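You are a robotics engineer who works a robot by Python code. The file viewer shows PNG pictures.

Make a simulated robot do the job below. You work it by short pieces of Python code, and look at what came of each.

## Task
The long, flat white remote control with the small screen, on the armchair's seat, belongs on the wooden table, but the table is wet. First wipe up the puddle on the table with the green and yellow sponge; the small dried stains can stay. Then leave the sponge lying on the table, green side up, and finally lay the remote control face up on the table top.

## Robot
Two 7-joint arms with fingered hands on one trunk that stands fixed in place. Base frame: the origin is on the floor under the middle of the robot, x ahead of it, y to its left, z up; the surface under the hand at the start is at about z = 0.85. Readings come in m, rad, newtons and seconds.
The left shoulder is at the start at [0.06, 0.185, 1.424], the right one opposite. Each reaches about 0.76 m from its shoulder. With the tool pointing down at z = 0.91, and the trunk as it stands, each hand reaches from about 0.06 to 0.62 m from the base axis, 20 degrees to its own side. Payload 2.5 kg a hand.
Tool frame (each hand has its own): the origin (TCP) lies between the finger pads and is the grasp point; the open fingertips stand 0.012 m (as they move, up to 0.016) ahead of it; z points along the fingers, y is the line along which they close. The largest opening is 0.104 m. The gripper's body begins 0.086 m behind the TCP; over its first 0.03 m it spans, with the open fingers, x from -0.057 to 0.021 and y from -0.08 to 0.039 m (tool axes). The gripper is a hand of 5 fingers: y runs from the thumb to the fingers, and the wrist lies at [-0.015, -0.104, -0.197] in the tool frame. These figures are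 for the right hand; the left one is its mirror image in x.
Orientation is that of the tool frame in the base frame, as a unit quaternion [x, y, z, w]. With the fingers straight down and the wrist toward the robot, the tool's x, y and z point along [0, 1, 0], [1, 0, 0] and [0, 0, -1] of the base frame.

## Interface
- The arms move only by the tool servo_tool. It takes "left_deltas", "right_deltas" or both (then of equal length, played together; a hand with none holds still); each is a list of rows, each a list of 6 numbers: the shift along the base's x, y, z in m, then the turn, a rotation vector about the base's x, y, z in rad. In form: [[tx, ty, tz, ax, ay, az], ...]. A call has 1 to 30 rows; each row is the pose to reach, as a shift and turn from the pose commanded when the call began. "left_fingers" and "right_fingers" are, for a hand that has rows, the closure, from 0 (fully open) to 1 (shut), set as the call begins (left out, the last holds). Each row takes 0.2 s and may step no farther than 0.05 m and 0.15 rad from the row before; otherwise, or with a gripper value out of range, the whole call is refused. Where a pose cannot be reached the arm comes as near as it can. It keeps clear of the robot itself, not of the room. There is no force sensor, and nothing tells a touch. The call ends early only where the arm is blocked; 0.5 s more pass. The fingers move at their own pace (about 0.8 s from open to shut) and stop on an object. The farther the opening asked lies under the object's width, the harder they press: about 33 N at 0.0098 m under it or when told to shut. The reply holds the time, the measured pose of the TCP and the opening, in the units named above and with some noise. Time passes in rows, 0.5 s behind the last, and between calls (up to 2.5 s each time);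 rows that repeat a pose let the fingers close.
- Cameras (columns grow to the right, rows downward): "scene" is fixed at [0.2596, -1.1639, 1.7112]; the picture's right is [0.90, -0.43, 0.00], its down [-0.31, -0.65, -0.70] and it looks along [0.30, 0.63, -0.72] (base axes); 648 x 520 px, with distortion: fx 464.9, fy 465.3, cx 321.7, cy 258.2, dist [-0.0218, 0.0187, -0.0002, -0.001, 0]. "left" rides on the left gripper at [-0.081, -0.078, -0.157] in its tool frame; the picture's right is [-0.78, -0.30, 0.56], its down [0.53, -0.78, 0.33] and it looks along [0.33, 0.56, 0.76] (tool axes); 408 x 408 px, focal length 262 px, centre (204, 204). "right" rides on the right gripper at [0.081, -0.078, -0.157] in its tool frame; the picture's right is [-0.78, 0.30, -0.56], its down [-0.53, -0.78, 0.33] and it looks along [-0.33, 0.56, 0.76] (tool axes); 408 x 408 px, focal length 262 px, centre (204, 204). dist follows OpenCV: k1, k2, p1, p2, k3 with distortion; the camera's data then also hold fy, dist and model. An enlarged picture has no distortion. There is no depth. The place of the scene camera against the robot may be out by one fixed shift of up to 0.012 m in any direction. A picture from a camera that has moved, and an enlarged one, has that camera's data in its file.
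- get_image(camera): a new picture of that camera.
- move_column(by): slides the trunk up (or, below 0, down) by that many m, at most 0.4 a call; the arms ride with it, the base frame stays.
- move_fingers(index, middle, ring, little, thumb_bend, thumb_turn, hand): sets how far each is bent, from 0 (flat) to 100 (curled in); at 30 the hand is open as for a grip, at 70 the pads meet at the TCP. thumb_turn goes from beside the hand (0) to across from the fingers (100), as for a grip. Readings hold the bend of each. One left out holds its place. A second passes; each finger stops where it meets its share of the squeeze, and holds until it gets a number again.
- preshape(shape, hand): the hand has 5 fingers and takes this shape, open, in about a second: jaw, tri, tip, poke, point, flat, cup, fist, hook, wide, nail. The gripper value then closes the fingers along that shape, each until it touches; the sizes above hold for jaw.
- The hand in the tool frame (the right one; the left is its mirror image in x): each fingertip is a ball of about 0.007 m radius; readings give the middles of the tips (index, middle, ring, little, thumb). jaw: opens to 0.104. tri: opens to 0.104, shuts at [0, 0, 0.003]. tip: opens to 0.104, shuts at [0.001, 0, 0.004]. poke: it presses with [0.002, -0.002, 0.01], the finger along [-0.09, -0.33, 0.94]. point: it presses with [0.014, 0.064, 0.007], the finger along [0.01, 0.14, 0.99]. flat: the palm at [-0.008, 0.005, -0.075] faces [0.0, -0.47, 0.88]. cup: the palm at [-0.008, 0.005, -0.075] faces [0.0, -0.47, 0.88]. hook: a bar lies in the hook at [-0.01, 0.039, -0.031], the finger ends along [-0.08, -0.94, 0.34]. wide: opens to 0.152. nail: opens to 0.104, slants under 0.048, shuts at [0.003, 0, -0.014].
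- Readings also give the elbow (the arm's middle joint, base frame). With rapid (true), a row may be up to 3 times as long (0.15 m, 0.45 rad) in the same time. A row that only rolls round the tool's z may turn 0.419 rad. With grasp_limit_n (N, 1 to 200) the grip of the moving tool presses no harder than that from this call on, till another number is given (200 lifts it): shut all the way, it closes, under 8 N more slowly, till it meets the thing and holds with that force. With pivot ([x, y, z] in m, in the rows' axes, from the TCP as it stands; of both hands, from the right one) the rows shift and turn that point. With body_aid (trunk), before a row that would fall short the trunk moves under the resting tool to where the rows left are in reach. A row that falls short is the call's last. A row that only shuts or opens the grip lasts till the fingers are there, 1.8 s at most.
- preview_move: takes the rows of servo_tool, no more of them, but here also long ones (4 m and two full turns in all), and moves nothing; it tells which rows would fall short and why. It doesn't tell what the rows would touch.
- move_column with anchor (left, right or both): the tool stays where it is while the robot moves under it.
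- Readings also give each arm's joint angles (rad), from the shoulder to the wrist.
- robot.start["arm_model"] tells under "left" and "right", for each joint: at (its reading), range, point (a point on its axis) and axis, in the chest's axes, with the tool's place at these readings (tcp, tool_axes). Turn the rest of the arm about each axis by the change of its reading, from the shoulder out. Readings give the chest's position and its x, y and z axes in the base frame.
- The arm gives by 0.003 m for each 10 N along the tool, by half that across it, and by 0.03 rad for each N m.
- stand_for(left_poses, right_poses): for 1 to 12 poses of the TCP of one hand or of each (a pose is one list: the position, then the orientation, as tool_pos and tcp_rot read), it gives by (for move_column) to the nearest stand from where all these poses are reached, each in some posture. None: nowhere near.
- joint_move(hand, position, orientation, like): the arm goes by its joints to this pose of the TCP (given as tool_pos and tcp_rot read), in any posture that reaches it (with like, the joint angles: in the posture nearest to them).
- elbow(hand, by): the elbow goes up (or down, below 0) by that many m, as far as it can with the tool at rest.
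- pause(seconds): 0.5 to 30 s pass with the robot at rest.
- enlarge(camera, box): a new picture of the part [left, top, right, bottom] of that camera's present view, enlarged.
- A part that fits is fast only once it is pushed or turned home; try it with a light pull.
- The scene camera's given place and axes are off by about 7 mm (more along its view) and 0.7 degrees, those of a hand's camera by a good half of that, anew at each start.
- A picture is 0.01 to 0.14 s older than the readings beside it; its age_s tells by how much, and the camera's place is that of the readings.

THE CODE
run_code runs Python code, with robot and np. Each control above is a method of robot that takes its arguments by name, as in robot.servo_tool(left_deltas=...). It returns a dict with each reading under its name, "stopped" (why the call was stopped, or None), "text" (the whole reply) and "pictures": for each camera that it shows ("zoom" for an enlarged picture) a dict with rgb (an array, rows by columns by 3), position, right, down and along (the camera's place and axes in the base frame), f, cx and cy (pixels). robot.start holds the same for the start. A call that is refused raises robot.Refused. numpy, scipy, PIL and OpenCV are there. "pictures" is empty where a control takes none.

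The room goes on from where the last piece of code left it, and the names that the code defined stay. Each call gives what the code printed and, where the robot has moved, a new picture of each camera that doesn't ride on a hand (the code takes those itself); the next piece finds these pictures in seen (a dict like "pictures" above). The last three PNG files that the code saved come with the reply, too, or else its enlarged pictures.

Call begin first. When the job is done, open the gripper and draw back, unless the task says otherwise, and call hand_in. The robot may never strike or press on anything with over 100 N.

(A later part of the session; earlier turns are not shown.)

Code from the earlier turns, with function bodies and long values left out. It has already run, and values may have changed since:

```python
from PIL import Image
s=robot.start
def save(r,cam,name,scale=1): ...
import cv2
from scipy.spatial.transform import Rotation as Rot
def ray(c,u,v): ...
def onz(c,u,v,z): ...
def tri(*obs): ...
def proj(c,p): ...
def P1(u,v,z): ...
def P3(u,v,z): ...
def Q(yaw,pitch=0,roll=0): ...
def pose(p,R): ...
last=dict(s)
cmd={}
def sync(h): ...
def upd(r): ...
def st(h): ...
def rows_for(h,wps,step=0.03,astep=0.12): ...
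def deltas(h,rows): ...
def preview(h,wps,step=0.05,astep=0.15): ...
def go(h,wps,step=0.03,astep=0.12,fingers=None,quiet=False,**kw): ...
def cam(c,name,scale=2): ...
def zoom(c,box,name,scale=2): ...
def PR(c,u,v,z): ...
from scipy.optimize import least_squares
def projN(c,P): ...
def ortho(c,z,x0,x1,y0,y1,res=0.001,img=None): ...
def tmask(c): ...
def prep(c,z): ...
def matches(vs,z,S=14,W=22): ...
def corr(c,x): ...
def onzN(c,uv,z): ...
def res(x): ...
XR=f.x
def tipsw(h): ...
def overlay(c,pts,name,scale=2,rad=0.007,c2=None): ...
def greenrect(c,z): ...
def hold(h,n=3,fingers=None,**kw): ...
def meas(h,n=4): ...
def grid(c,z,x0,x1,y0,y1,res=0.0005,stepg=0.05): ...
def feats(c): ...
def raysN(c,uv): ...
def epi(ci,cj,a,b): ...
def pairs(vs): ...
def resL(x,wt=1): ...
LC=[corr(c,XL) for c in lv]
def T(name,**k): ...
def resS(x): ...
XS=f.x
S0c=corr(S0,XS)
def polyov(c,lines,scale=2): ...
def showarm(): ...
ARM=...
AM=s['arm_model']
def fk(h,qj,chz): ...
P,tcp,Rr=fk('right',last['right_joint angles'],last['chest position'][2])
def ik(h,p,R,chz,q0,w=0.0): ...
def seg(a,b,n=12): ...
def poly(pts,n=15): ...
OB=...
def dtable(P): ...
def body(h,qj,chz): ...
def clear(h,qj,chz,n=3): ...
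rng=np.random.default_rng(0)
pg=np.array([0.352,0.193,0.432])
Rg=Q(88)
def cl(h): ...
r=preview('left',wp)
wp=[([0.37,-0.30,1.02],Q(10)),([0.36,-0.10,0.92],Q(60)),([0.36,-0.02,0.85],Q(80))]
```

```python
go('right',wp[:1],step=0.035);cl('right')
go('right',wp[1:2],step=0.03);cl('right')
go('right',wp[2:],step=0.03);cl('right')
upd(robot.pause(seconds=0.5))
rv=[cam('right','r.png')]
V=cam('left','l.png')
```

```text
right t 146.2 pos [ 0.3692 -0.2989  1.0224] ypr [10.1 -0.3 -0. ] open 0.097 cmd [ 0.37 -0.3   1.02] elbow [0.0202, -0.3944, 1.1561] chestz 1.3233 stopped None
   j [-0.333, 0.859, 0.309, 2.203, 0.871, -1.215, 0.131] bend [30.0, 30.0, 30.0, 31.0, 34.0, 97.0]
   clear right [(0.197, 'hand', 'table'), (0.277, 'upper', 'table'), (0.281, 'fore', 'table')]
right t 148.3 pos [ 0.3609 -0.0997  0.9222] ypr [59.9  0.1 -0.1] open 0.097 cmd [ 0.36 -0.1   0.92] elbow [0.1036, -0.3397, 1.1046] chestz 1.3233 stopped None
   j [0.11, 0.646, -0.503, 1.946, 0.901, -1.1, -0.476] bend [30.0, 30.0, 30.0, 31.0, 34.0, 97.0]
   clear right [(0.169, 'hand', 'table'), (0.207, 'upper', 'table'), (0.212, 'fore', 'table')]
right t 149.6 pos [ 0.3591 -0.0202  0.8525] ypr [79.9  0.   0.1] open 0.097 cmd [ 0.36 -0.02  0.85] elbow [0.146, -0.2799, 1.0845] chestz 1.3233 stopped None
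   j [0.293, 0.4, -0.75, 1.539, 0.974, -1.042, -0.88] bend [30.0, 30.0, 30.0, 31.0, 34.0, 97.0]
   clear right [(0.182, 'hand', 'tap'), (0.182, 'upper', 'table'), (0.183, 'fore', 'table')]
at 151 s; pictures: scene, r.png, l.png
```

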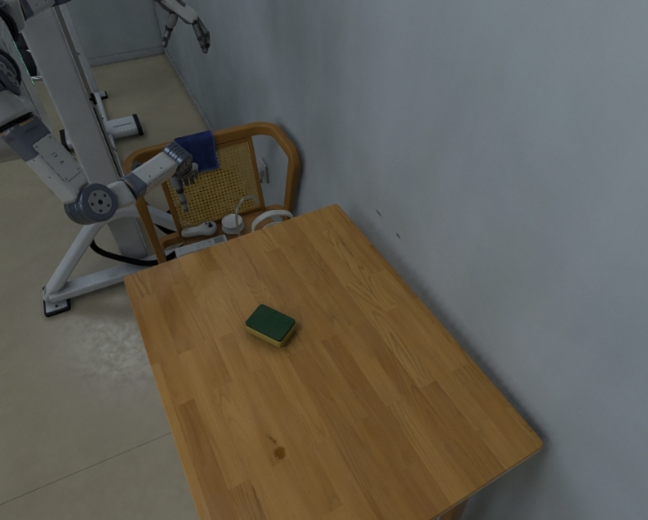

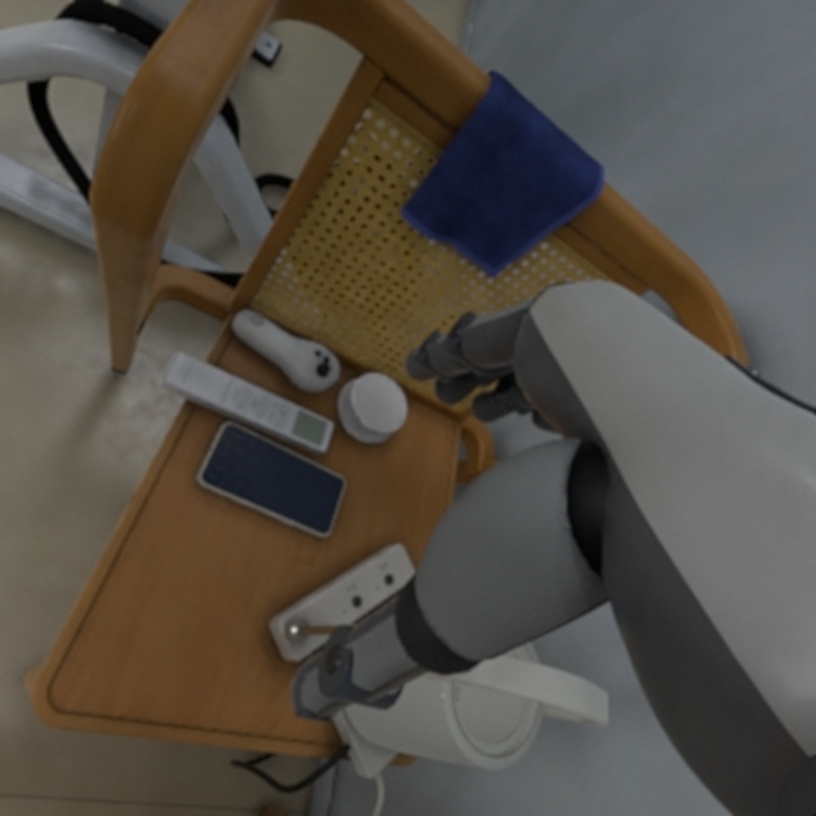

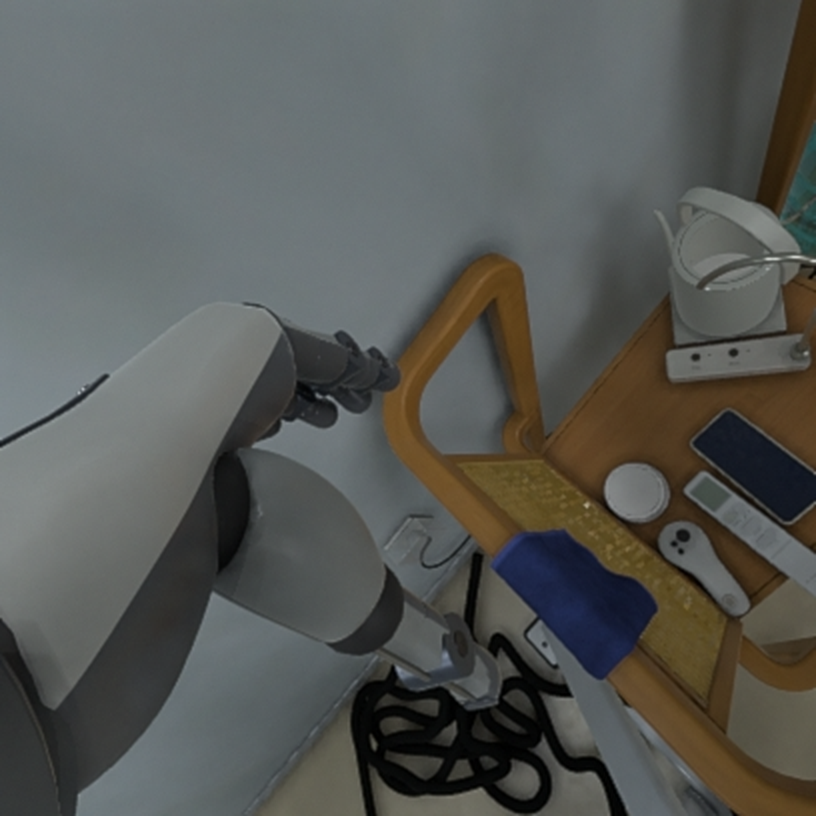

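```python
wp=[([0.365,0.09,0.84],Q(88))]
r=preview('right',wp)
if 'every row is in reach' in r['text']:
    go('right',wp,step=0.025);cl('right')
for dz in (0.05,0.1,0.15,0.2,0.25,0.3):
    print(dz,clear('right',last['right_joint angles'],last['chest position'][2]-dz))
```

```text
every row is in reach
right fingertips at the last pose, as now bent (base frame): [[0.36, 0.149, 0.839], [0.377, 0.149, 0.838], [0.394, 0.148, 0.842], [0.409, 0.145, 0.861], [0.362, 0.031, 0.84]]
right t 154.2 pos [0.3641 0.0901 0.8424] ypr [88.1 -0.1  0.3] open 0.097 cmd [0.365 0.09  0.84 ] elbow [0.1875, -0.1896, 1.0856] chestz 1.3233 stopped None
   j [0.447, 0.077, -0.888, 1.215, 0.902, -1.025, -0.927] bend [30.0, 30.0, 30.0, 31.0, 34.0, 97.0]
   clear right [(0.17, 'hand', 'armrest'), (0.197, 'hand', 'tap'), (0.2, 'upper', 'table')]
0.05 [(0.135, 'hand', 'armrest'), (0.154, 'upper', 'table'), (0.161, 'fore', 'table')]
0.1 [(0.107, 'hand', 'armrest'), (0.11, 'upper', 'table'), (0.117, 'fore', 'table')]
0.15 [(0.072, 'upper', 'table'), (0.079, 'fore', 'table'), (0.09, 'hand', 'armrest')]
0.2 [(0.045, 'upper', 'table'), (0.052, 'fore', 'table'), (0.087, 'hand', 'armrest')]
0.25 [(0.038, 'upper', 'table'), (0.045, 'fore', 'table'), (0.087, 'cam', 'armrest')]
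0.3 [(0.038, 'upper', 'table'), (0.045, 'fore', 'table'), (0.077, 'hand', 'tap')]
at 154 s; pictures: scene
```

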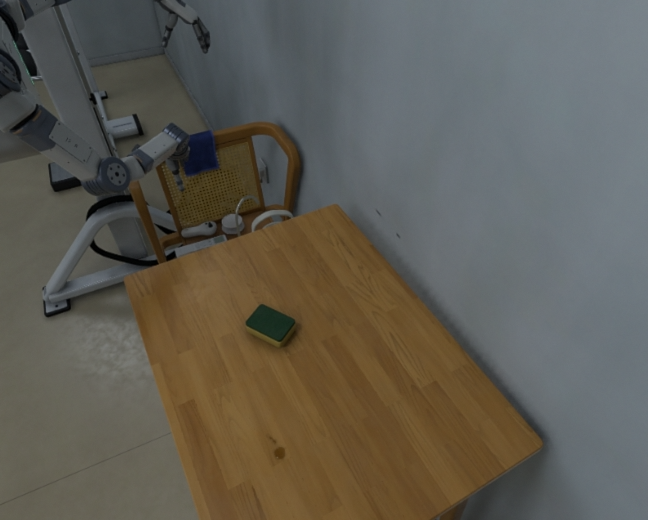

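```python
go('right',[([0.365,0.11,0.845],Q(88))],step=0.025)
r=upd(robot.elbow(hand='right',by=-0.015));st('right')
c=[clear('right',last['right_joint angles'],last['chest position'][2]-dz,2) for dz in (0.1,0.15,0.2,0.25,0.3)];print(c)
if min(x[0][0] for x in c)>0.035:
    z0=last['chest position'][2]
    r=upd(robot.move_column(by=-0.2,anchor='left'));print(r['stopped'])
    cmd['right']=(cmd['right'][0]+[0,0,last['chest position'][2]-z0],cmd['right'][1])
    st('right');cl('right');st('left');cl('left')
    upd(robot.pause(seconds=0.5))
    rv.append(cam('right','r.png'))
    V=cam('left','l.png')
```

```text
right t 156.8 pos [0.3626 0.1097 0.8461] ypr [87.9  0.   0.5] open 0.097 cmd [0.365 0.11  0.845] elbow [0.1917, -0.174, 1.0899] chestz 1.3233 stopped None
   j [0.466, 0.021, -0.904, 1.175, 0.871, -1.018, -0.894] bend [30.0, 30.0, 30.0, 31.0, 34.0, 97.0]
right t 157.4 pos [0.363  0.1096 0.8461] ypr [87.9 -0.1  0.5] open 0.097 cmd [0.365 0.11  0.845] elbow [0.1852, -0.1673, 1.0849] chestz 1.3233 stopped None
   j [0.426, -0.012, -0.822, 1.175, 0.817, -1.056, -0.939] bend [30.0, 30.0, 30.0, 31.0, 34.0, 97.0]
[[(0.105, 'hand', 'armrest'), (0.123, 'upper', 'table')], [(0.086, 'hand', 'armrest'), (0.089, 'upper', 'table')], [(0.066, 'upper', 'table'), (0.073, 'fore', 'table')], [(0.061, 'upper', 'table'), (0.069, 'fore', 'table')], [(0.059, 'upper', 'table'), (0.069, 'cam', 'armrest')]]
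None
right t 161.0 pos [0.3635 0.1108 0.6459] ypr [87.8  0.   0.2] open 0.097 cmd [0.365 0.11  0.646] elbow [0.1833, -0.1651, 0.8843] chestz 1.1243 stopped None
   j [0.428, -0.012, -0.826, 1.173, 0.817, -1.056, -0.937] bend [30.0, 30.0, 30.0, 31.0, 34.0, 97.0]
   clear right [(0.067, 'upper', 'table'), (0.074, 'fore', 'table'), (0.081, 'hand', 'armrest')]
left t 161.0 pos [0.4996 0.2798 1.1516] ypr [-19.9   9.7   0.2] open 0.1037 cmd [0.5  0.28 1.15] elbow [0.243, 0.3678, 1.1997] chestz 1.1243 stopped None
   j [1.927, 0.819, -1.19, 1.141, 1.531, -1.777, 0.007] bend [30.0, 30.0, 30.0, 30.0, 30.0, 97.0]
   clear left [(0.328, 'upper', 'armrest'), (0.354, 'fore', 'armrest'), (0.378, 'hand', 'armrest')]
at 162 s; pictures: scene, r.png, l.png
```

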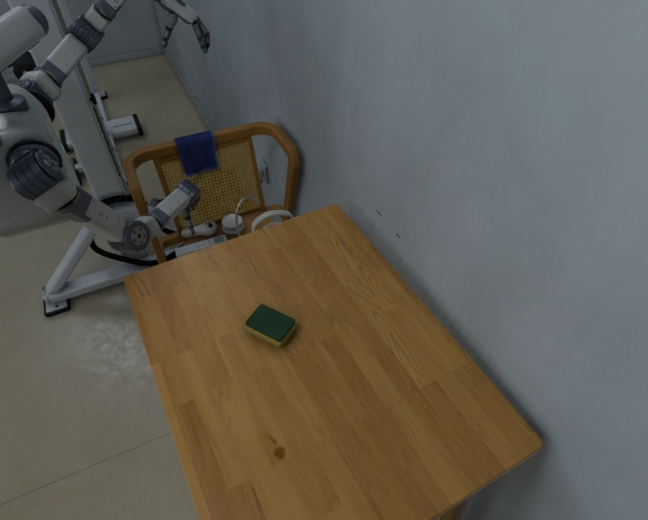

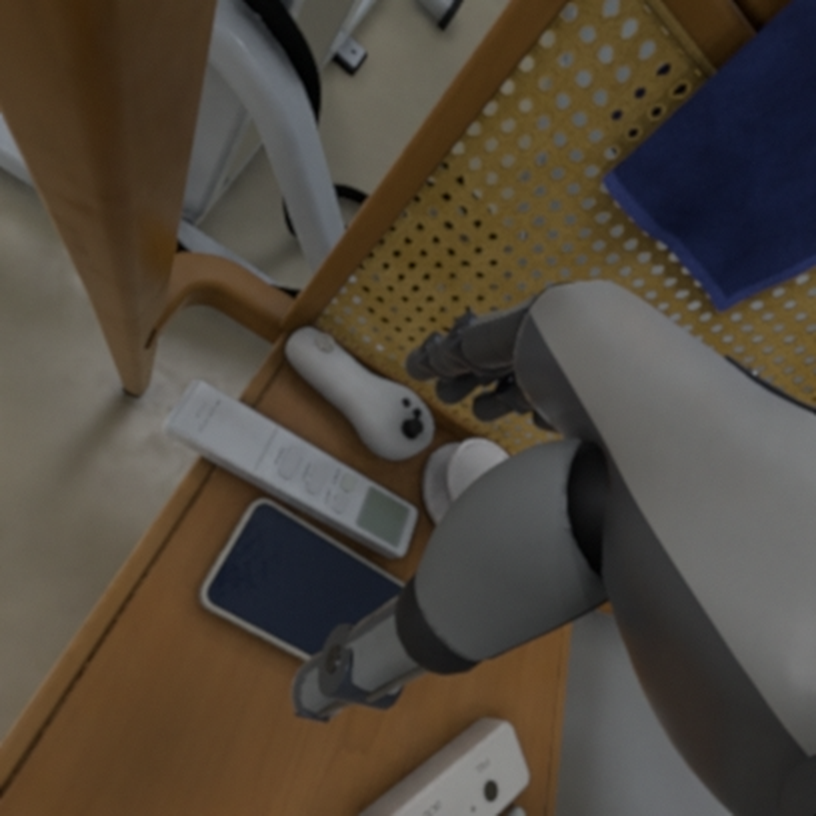

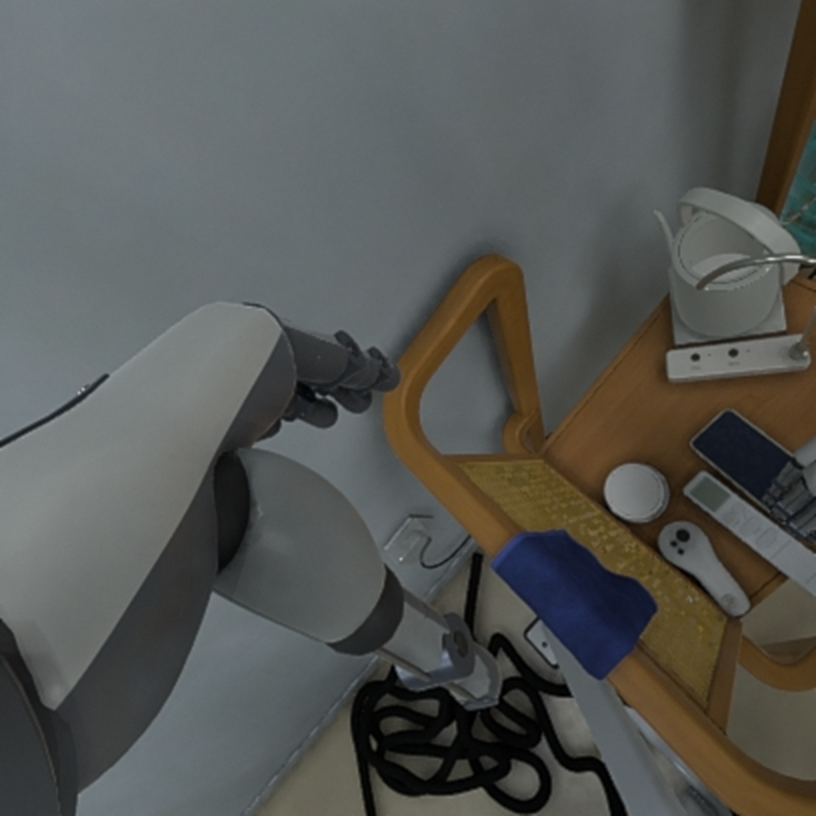

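```python
def ony(c,u,v,y):
    o,d=ray(c,u,v);return o+d*(y-o[1])/d[1]
ZB=corr(zoom('scene',[0,60,260,290],'zb.png',1.5),XS)
print([ony(S0c,*q,0.0) for q in [(55,125),(66,150)]])
polyov(corr(rv[-1],XR),[(ARM,0.025)],2).save('a.png')
```

```text
[array([0.1123, 0.    , 1.1299]), array([0.1113, 0.    , 1.0605])]
at 164 s; pictures: zb.png, a.png
```

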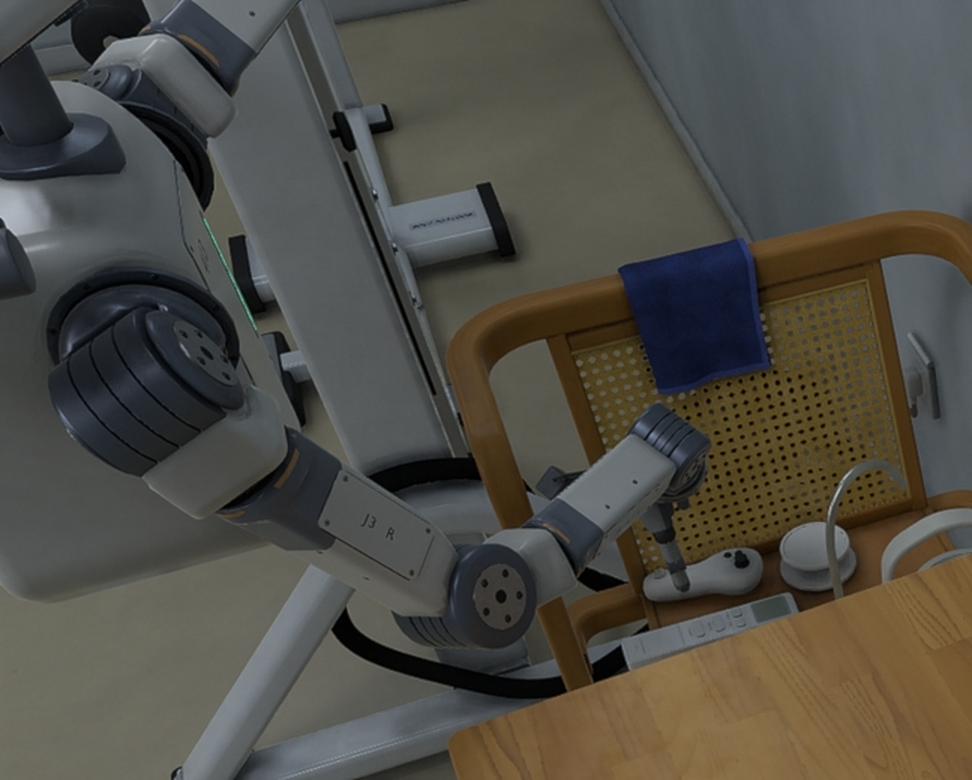

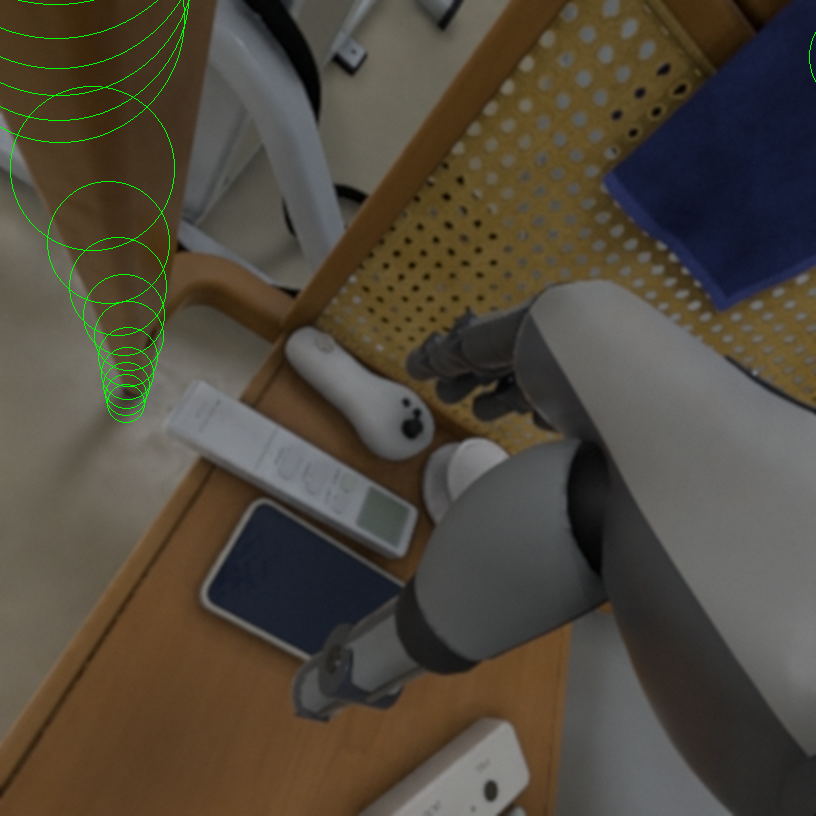

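```python
def col(by,anchor=None):
    z0=last['chest position'][2]
    r=upd(robot.move_column(by=by,anchor=anchor) if anchor else robot.move_column(by=by))
    if r['stopped']: print('STOPPED',r['text'])
    dz=last['chest position'][2]-z0
    for h in ('left','right'):
        if anchor not in (h,'both'): cmd[h]=(cmd[h][0]+[0,0,dz],cmd[h][1])
    st('right');cl('right');st('left');cl('left')
col(-0.13)
upd(robot.pause(seconds=0.5))
rv.append(cam('right','r.png'))
RC=[corr(c,XR) for c in rv]
Image.fromarray(np.hstack([grid(RC[1],0.438,0.26,0.54,0.06,0.32,0.0004,0.02),grid(RC[2],0.438,0.26,0.54,0.06,0.32,0.0004,0.02)])).save('g.png')
```

```text
right t 168.3 pos [0.3633 0.1104 0.5168] ypr [87.8  0.   0.2] open 0.097 cmd [0.365  0.11   0.5166] elbow [0.1843, -0.1703, 0.755] chestz 0.9949 stopped None
   j [0.428, -0.01, -0.826, 1.18, 0.817, -1.058, -0.934] bend [30.0, 30.0, 30.0, 31.0, 34.0, 97.0]
   clear right [(0.057, 'upper', 'table'), (0.068, 'fore', 'table'), (0.071, 'cam', 'armrest')]
left t 168.3 pos [0.4997 0.2801 1.022 ] ypr [-19.9   9.7   0.2] open 0.1037 cmd [0.5    0.28   1.0206] elbow [0.2426, 0.3693, 1.0707] chestz 0.9949 stopped None
   j [1.927, 0.819, -1.192, 1.14, 1.531, -1.775, 0.005] bend [30.0, 30.0, 30.0, 30.0, 30.0, 97.0]
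   clear left [(0.205, 'upper', 'armrest'), (0.226, 'fore', 'armrest'), (0.251, 'hand', 'armrest')]
at 169 s; pictures: scene, r.png, g.png
```

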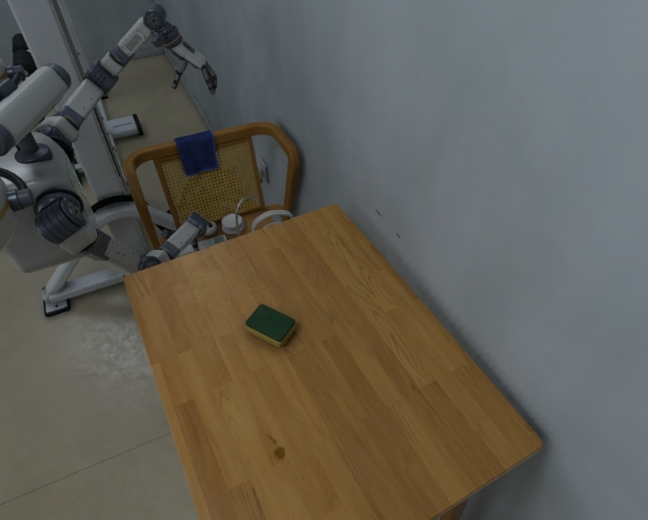

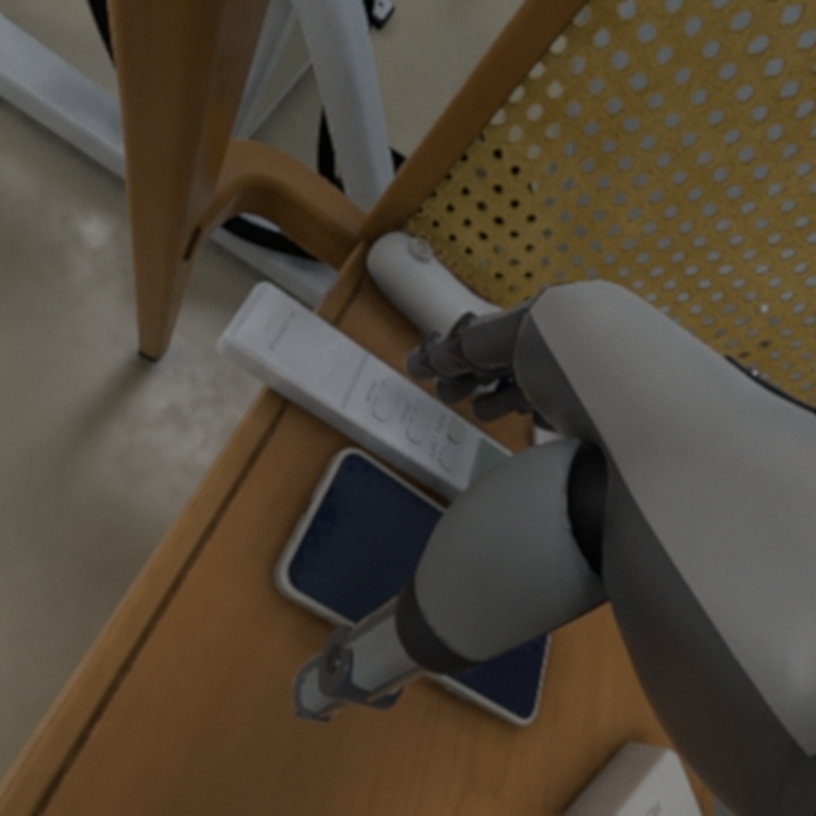

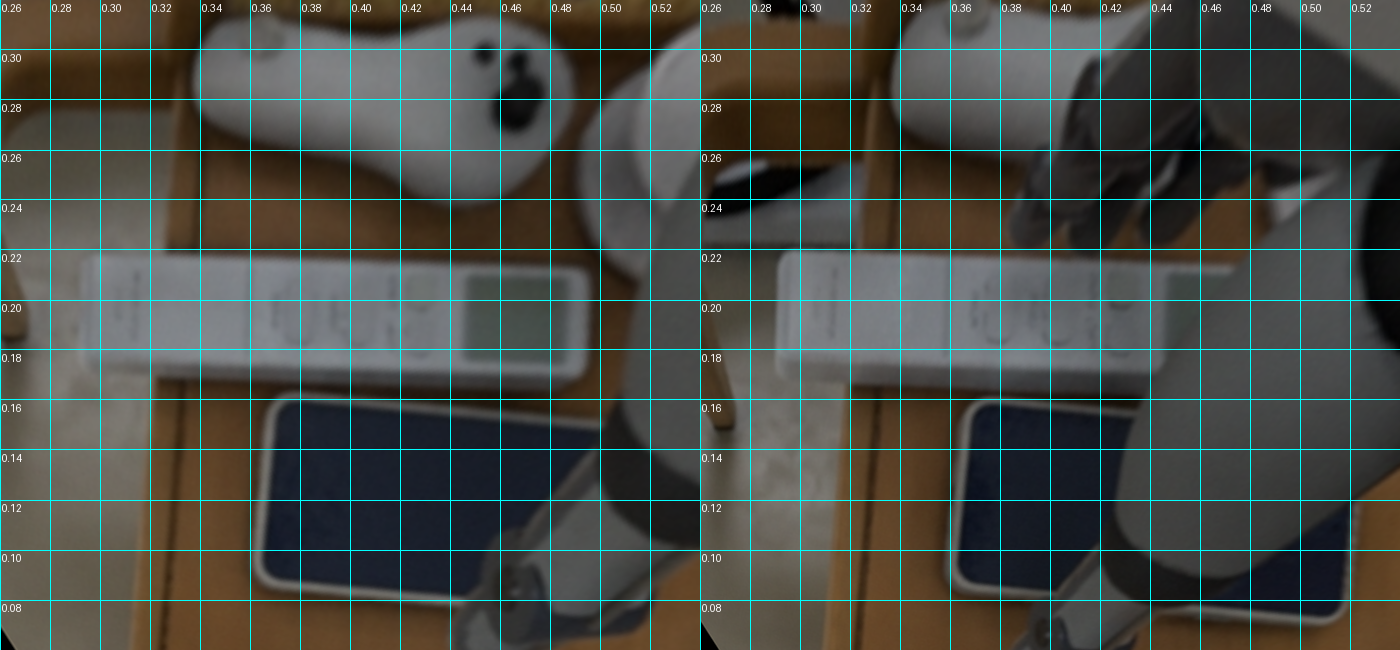

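```python
ZR2=corr(zoom('right',[100,130,260,290],'z2.png',2),XR)
go('right',[([0.365,0.15,0.525],Q(88))],step=0.015);cl('right')
col(-0.04)
go('right',[([0.365,0.17,0.50],Q(88))],step=0.015);cl('right')
col(-0.045,'right')
preview('right',[([0.352,0.196,0.48],Q(88)),([0.352,0.196,0.428],Q(88))])
upd(robot.pause(seconds=0.5))
rv.append(cam('right','r.png'))
```

```text
right t 172.4 pos [0.3625 0.15   0.5249] ypr [87.8  0.   0.2] open 0.097 cmd [0.365 0.15  0.525] elbow [0.2086, -0.1492, 0.773] chestz 0.995 stopped None
   j [0.546, -0.072, -1.002, 1.07, 0.883, -0.963, -0.815] bend [30.0, 30.0, 30.0, 31.0, 34.0, 97.0]
   clear right [(0.035, 'cam', 'armrest'), (0.068, 'upper', 'table'), (0.077, 'hand', 'armrest')]
right t 173.6 pos [0.3639 0.1506 0.485 ] ypr [87.8  0.   0.2] open 0.097 cmd [0.365  0.15   0.4851] elbow [0.2084, -0.1504, 0.7319] chestz 0.9551 stopped None
   j [0.548, -0.07, -1.007, 1.068, 0.887, -0.96, -0.813] bend [30.0, 30.0, 30.0, 31.0, 34.0, 97.0]
   clear right [(0.046, 'cam', 'armrest'), (0.064, 'upper', 'table'), (0.079, 'hand', 'armrest')]
left t 173.6 pos [0.5003 0.2795 0.9812] ypr [-19.9   9.7   0.2] open 0.1037 cmd [0.5    0.28   0.9807] elbow [0.2439, 0.3693, 1.032] chestz 0.9551 stopped None
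   j [1.925, 0.819, -1.19, 1.141, 1.531, -1.775, 0.005] bend [30.0, 30.0, 30.0, 30.0, 30.0, 97.0]
   clear left [(0.166, 'upper', 'armrest'), (0.187, 'fore', 'armrest'), (0.212, 'hand', 'armrest')]
right t 174.5 pos [0.3644 0.1707 0.5002] ypr [87.9  0.   0.2] open 0.097 cmd [0.365 0.17  0.5  ] elbow [0.2204, -0.1401, 0.7397] chestz 0.9528 stopped None
   j [0.6, -0.108, -1.058, 1.061, 0.89, -0.965, -0.737] bend [30.0, 30.0, 30.0, 31.0, 34.0, 97.0]
   clear right [(0.027, 'cam', 'armrest'), (0.068, 'upper', 'table'), (0.076, 'hand', 'armrest')]
right t 175.8 pos [0.3648 0.1706 0.499 ] ypr [87.8  0.   0.2] open 0.097 cmd [0.365 0.17  0.5  ] elbow [0.2298, -0.1513, 0.7016] chestz 0.9107 stopped None
   j [0.644, -0.065, -1.066, 1.225, 0.883, -1.066, -0.611] bend [30.0, 30.0, 30.0, 31.0, 34.0, 97.0]
   clear right [(0.027, 'cam', 'armrest'), (0.061, 'upper', 'table'), (0.077, 'hand', 'armrest')]
left t 175.8 pos [0.4997 0.2795 0.9356] ypr [-19.9   9.7   0.2] open 0.1037 cmd [0.5    0.28   0.9386] elbow [0.2453, 0.3701, 0.9864] chestz 0.9107 stopped None
   j [1.92, 0.822, -1.189, 1.148, 1.529, -1.772, 0.009] bend [30.0, 30.0, 30.0, 30.0, 30.0, 97.0]
   clear left [(0.123, 'upper', 'armrest'), (0.142, 'fore', 'armrest'), (0.168, 'hand', 'armrest')]
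every row is in reach
right fingertips at the last pose, as now bent (base frame): [[0.347, 0.256, 0.425], [0.364, 0.255, 0.424], [0.381, 0.254, 0.428], [0.396, 0.252, 0.447], [0.349, 0.137, 0.425]]
at 176 s; pictures: scene, z2.png, r.png
```

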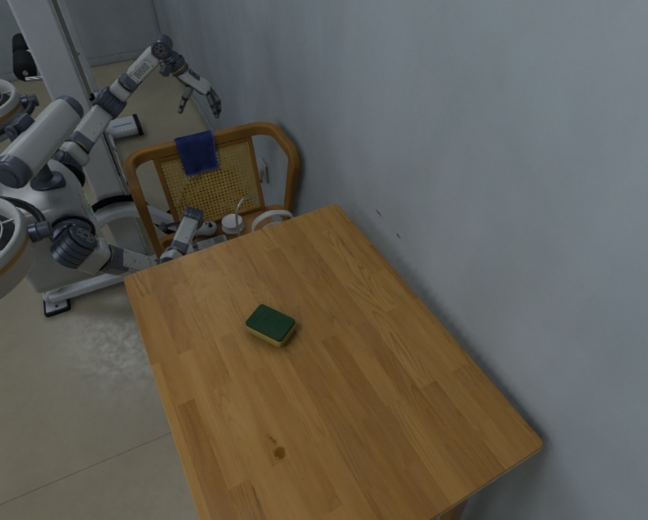

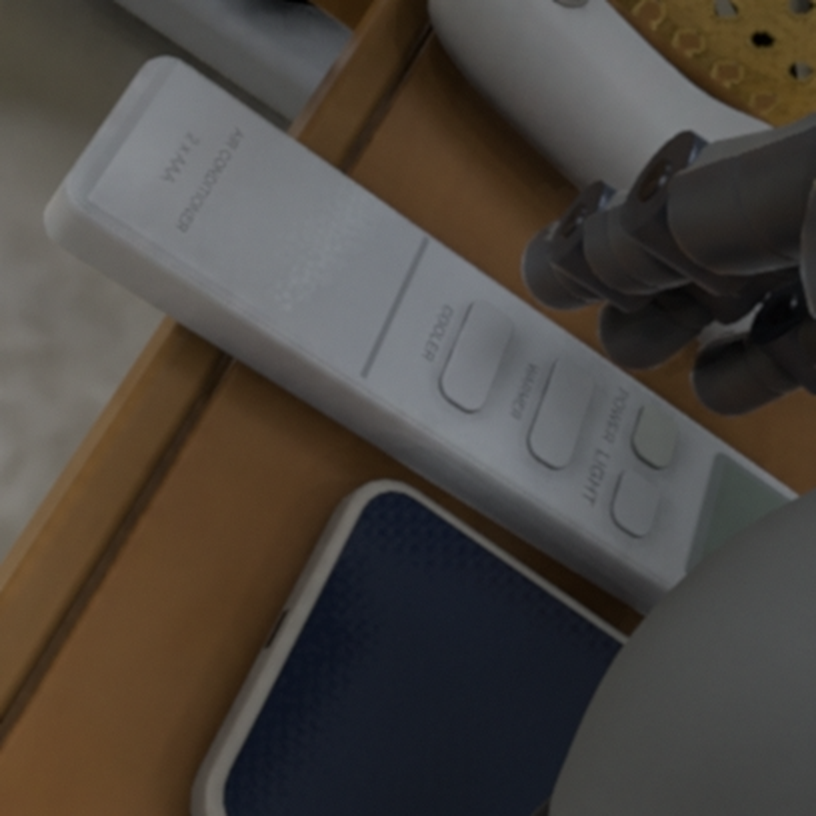

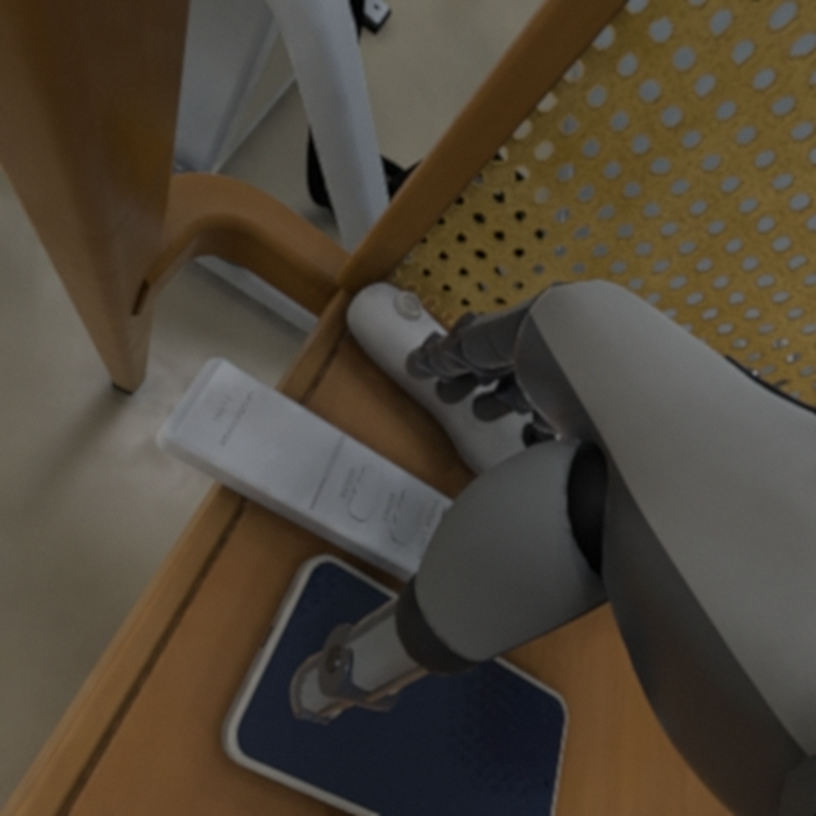

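```python
ZR3=corr(zoom('right',[65,150,235,320],'z3.png',2),XR)
RC=[corr(c,XR) for c in rv]
def TT(name,*o):
    p,e=tri(*[(c,u/2,v/2) for c,u,v in o]);print(name,p,e);return p
TT('line near end',(ZR2,363,376),(RC[3],311,507),(RC[1],257,468))
TT('line far end',(ZR2,427,239),(RC[3],345,435),(RC[1],278,429))
TT('groove at remote',(ZR2,231,360),(RC[3],244,499),(RC[1],215,467))
TT('phone btn',(ZR2,278,630),(RC[3],276,620))
TT('ctrl button',(RC[2],419,249),(RC[3],407,305),(RC[1],324,343))
```

```text
line near end [0.3589 0.1783 0.4371] [0.0007, 0.0016, 0.0017]
line far end [0.3587 0.2116 0.4438] [0.0011, 0.0003, 0.0008]
groove at remote [0.3338 0.1693 0.4308] [0.0003, 0.0008, 0.0007]
phone btn [0.3737 0.1354 0.4033] [0.0011, 0.0011]
ctrl button [0.3591 0.2888 0.4586] [0.001, 0.0008, 0.0006]
at 178 s; pictures: z3.png
```

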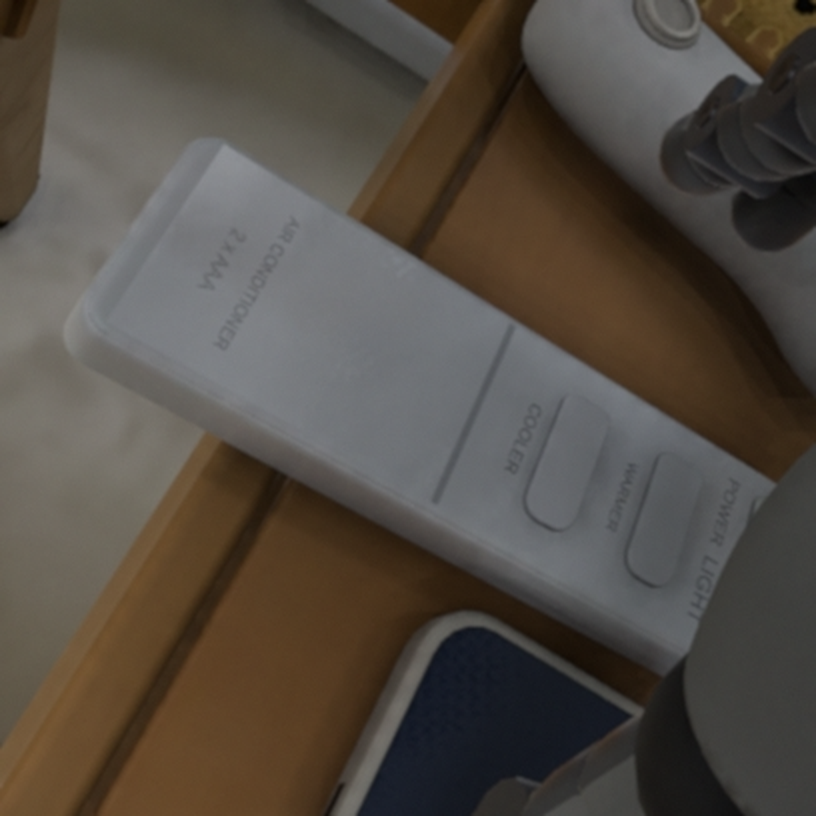

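```python
for n,a,b in [('near',(363,376),(435,502)),('far',(427,239),(513,325)),('A',(238,130),(294,219)),('R',(182,231),(221,348)),('groove',(231,360),(281,476))]:
    TT(n,(ZR2,*a),(ZR3,*b))
upd(robot.preshape(shape='tri',hand='right'));print(last['right_opening'],last['right_fingertips'],last['right_bend'])
for f_ in (0.4,0.58,0.7,0.4):
    hold('right',3,f_,grasp_limit_n=20);print(f_,last['right_opening'],last['right_fingertips'],last['right_bend'])
V=corr(cam('right','r.png'),XR)
```

```text
near [0.3553 0.1715 0.4481] [0.0005, 0.0005]
far [0.3568 0.2088 0.4477] [0.0004, 0.0004]
A [0.3126 0.2045 0.449 ] [0.0006, 0.0006]
R [0.3125 0.1784 0.4478] [0.0005, 0.0005]
groove [0.3341 0.17   0.43  ] [0.0001, 0.0001]
0.0971 [[0.0071, 0.0591, 0.0028], [-0.0087, 0.0587, 0.0039], [-0.0253, -0.008, -0.0519], [-0.0358, -0.0097, -0.0546], [-0.0002, -0.0587, 0.0024]] [30.0, 30.0, 93.0, 92.0, 34.0, 97.0]
0.4 0.0636 [[0.0085, 0.0379, 0.0034], [-0.0089, 0.0392, 0.0037], [-0.0248, -0.0069, -0.0554], [-0.0376, -0.0077, -0.0624], [0.0, -0.0387, 0.0032]] [46.0, 46.0, 95.0, 96.0, 46.0, 99.0]
0.58 0.0433 [[0.0081, 0.0286, 0.0033], [-0.0095, 0.0289, 0.0042], [-0.0248, -0.0069, -0.0554], [-0.0357, -0.0082, -0.0618], [0.0003, -0.0293, 0.0032]] [53.0, 53.0, 95.0, 96.0, 54.0, 100.0]
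0.7 0.0297 [[0.0079, 0.0219, 0.0042], [-0.0094, 0.0229, 0.0046], [-0.0246, -0.0081, -0.0564], [-0.0357, -0.0082, -0.0618], [-0.0001, -0.0216, 0.0036]] [58.0, 58.0, 95.0, 96.0, 59.0, 100.0]
0.4 0.0625 [[0.0084, 0.0385, 0.0034], [-0.0091, 0.0384, 0.0038], [-0.0244, -0.0068, -0.0547], [-0.0357, -0.0082, -0.0618], [-0.0001, -0.039, 0.0028]] [46.0, 46.0, 95.0, 96.0, 46.0, 100.0]
at 187 s; pictures: scene, r.png
```

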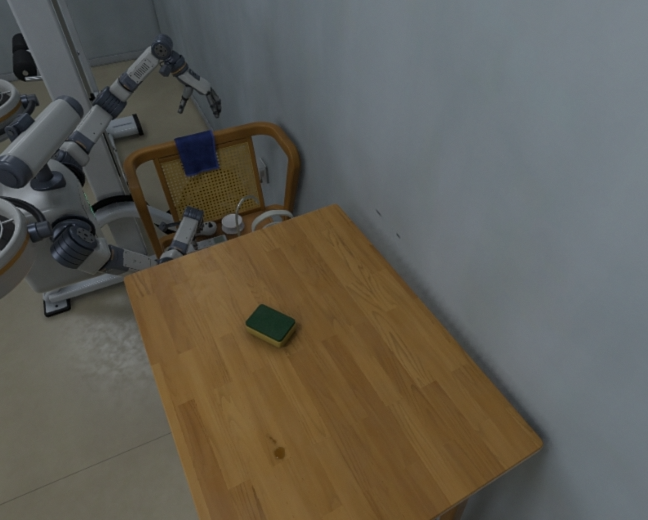

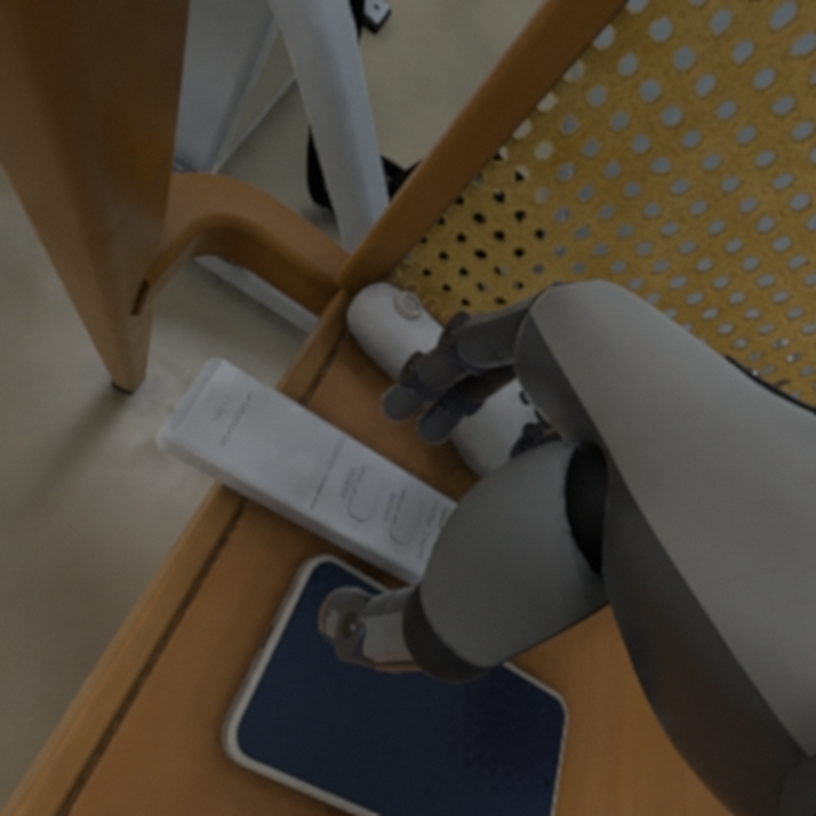

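```python
def zc(box,name):
    upd(robot.pause(seconds=0.5))
    return corr(zoom('right',box,name,2),XR)
q=Q(88)
go('right',[([0.385,0.15,0.48],q)],step=0.012);cl('right')
ZR4=zc([65,110,235,280],'z4.png')
go('right',[([0.362,0.19,0.47],q)],step=0.01);cl('right')
ZR5=zc([45,170,225,350],'z5.png')
def sweep(cs,zs,bx):
    out=[]
    for z in zs:
        gs=[]
        for c in cs:
            g=np.log(ortho(c,z,*bx,0.00025).astype(np.float32).sum(2)+1);g=cv2.GaussianBlur(g,(0,0),2.5)-cv2.GaussianBlur(g,(0,0),10);gs.append(g)
        t=gs[0][30:-30,30:-30];o=[]
        for g in gs[1:]:
            _,mx,_,l=cv2.minMaxLoc(cv2.matchTemplate(g,t,cv2.TM_CCOEFF_NORMED));o.append((round(mx,2),(l[0]-30)*.25,-(l[1]-30)*.25))
        print(z,o)
sweep([ZR3,ZR2,ZR4,ZR5,RC[1]],[0.436,0.44,0.444,0.448],(0.29,0.39,0.168,0.218))
```

```text
right t 187.9 pos [0.3848 0.1505 0.4794] ypr [87.8 -0.1  0.2] open 0.0625 cmd [0.385 0.15  0.48 ] elbow [0.2377, -0.1617, 0.7068] chestz 0.9081 stopped None
   j [0.691, -0.024, -1.103, 1.131, 1.005, -0.993, -0.707] bend [46.0, 46.0, 95.0, 96.0, 46.0, 100.0]
   clear right [(0.057, 'upper', 'table'), (0.059, 'cam', 'armrest'), (0.072, 'fore', 'table')]
right t 189.8 pos [0.3605 0.1906 0.4698] ypr [87.8  0.   0.2] open 0.0625 cmd [0.362 0.19  0.47 ] elbow [0.2465, -0.1384, 0.718] chestz 0.908 stopped None
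   j [0.761, -0.108, -1.309, 1.044, 1.056, -0.859, -0.579] bend [46.0, 46.0, 95.0, 96.0, 46.0, 100.0]
   clear right [(0.017, 'cam', 'armrest'), (0.064, 'upper', 'table'), (0.072, 'hand', 'armrest')]
0.436 [(0.92, -1.25, 3.0), (0.9, -1.75, 1.0), (0.9, 0.25, -0.75), (0.71, -0.75, 2.5)]
0.44 [(0.92, -1.0, 2.0), (0.88, -1.5, 0.25), (0.91, 0.0, -0.5), (0.72, -0.25, 2.0)]
0.444 [(0.96, -1.0, 1.0), (0.91, -1.0, -0.25), (0.95, -0.25, 0.0), (0.88, 0.25, 1.75)]
0.448 [(0.93, -1.0, 0.0), (0.89, -1.0, -1.25), (0.97, -0.5, 0.0), (0.88, 0.75, 2.25)]
at 190 s; pictures: scene, z4.png, z5.png
```

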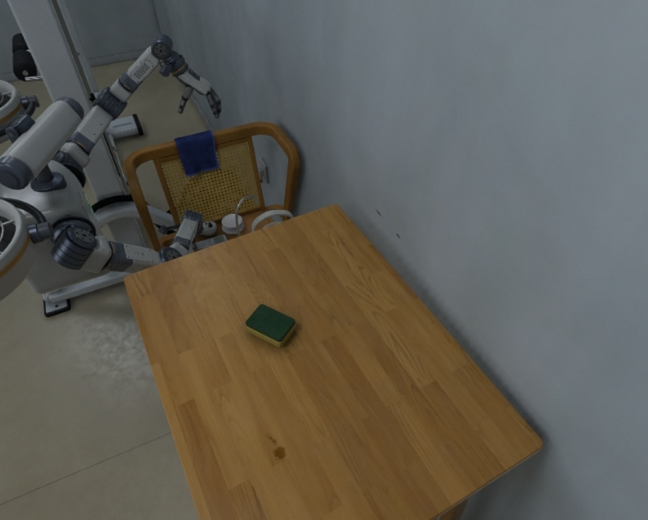

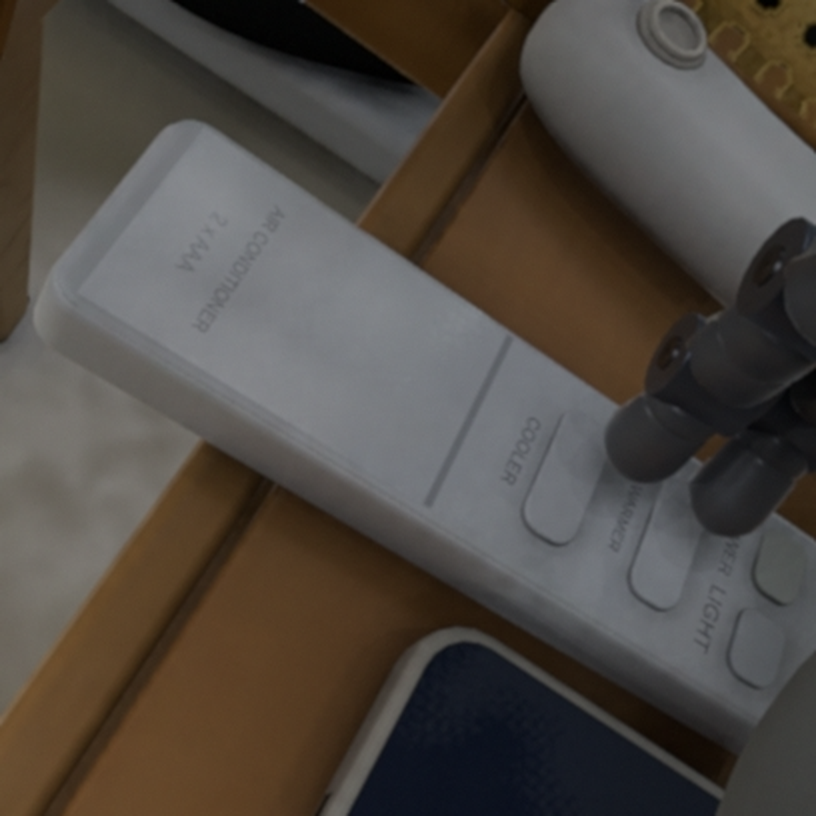

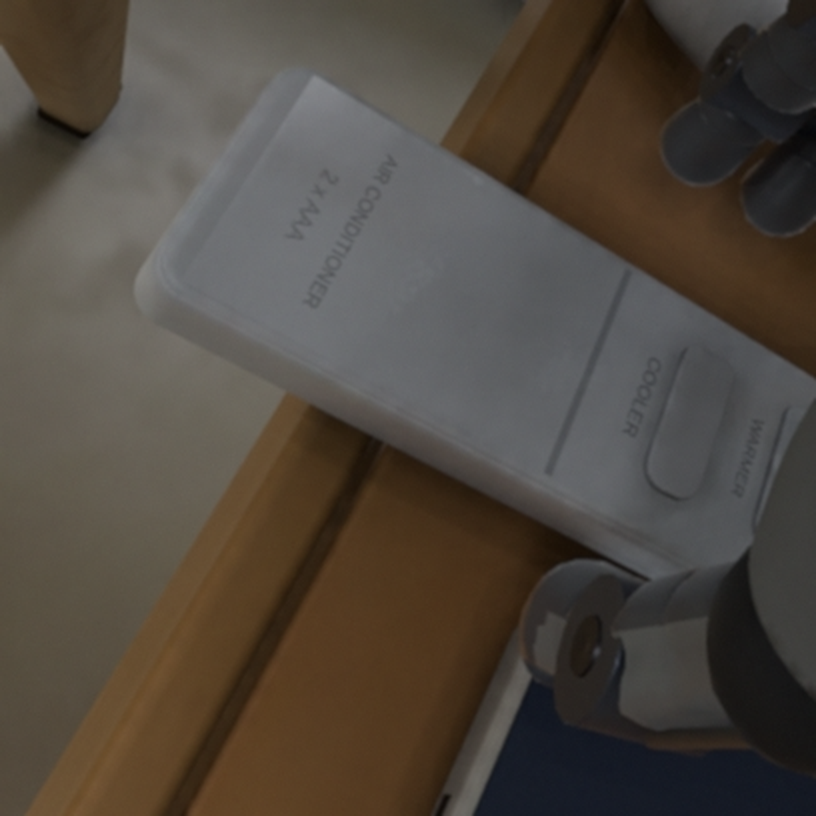

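```python
Image.fromarray(np.hstack([grid(ZR5,0.445,0.28,0.41,0.13,0.26,0.0002,0.01),grid(ZR4,0.436,0.28,0.41,0.13,0.26,0.0002,0.01)])).save('g.png')
print(tipsw('right'))
V=corr(cam('right','r.png'),XR)
polyov(V,[(ARM,0.02)],2).save('a.png')
```

```text
[[0.3536 0.2293 0.4666]
 [0.371  0.2285 0.4661]
 [0.3848 0.1827 0.5245]
 [0.3961 0.1808 0.5315]
 [0.3591 0.1515 0.467 ]]
at 190 s; pictures: g.png, r.png, a.png
```

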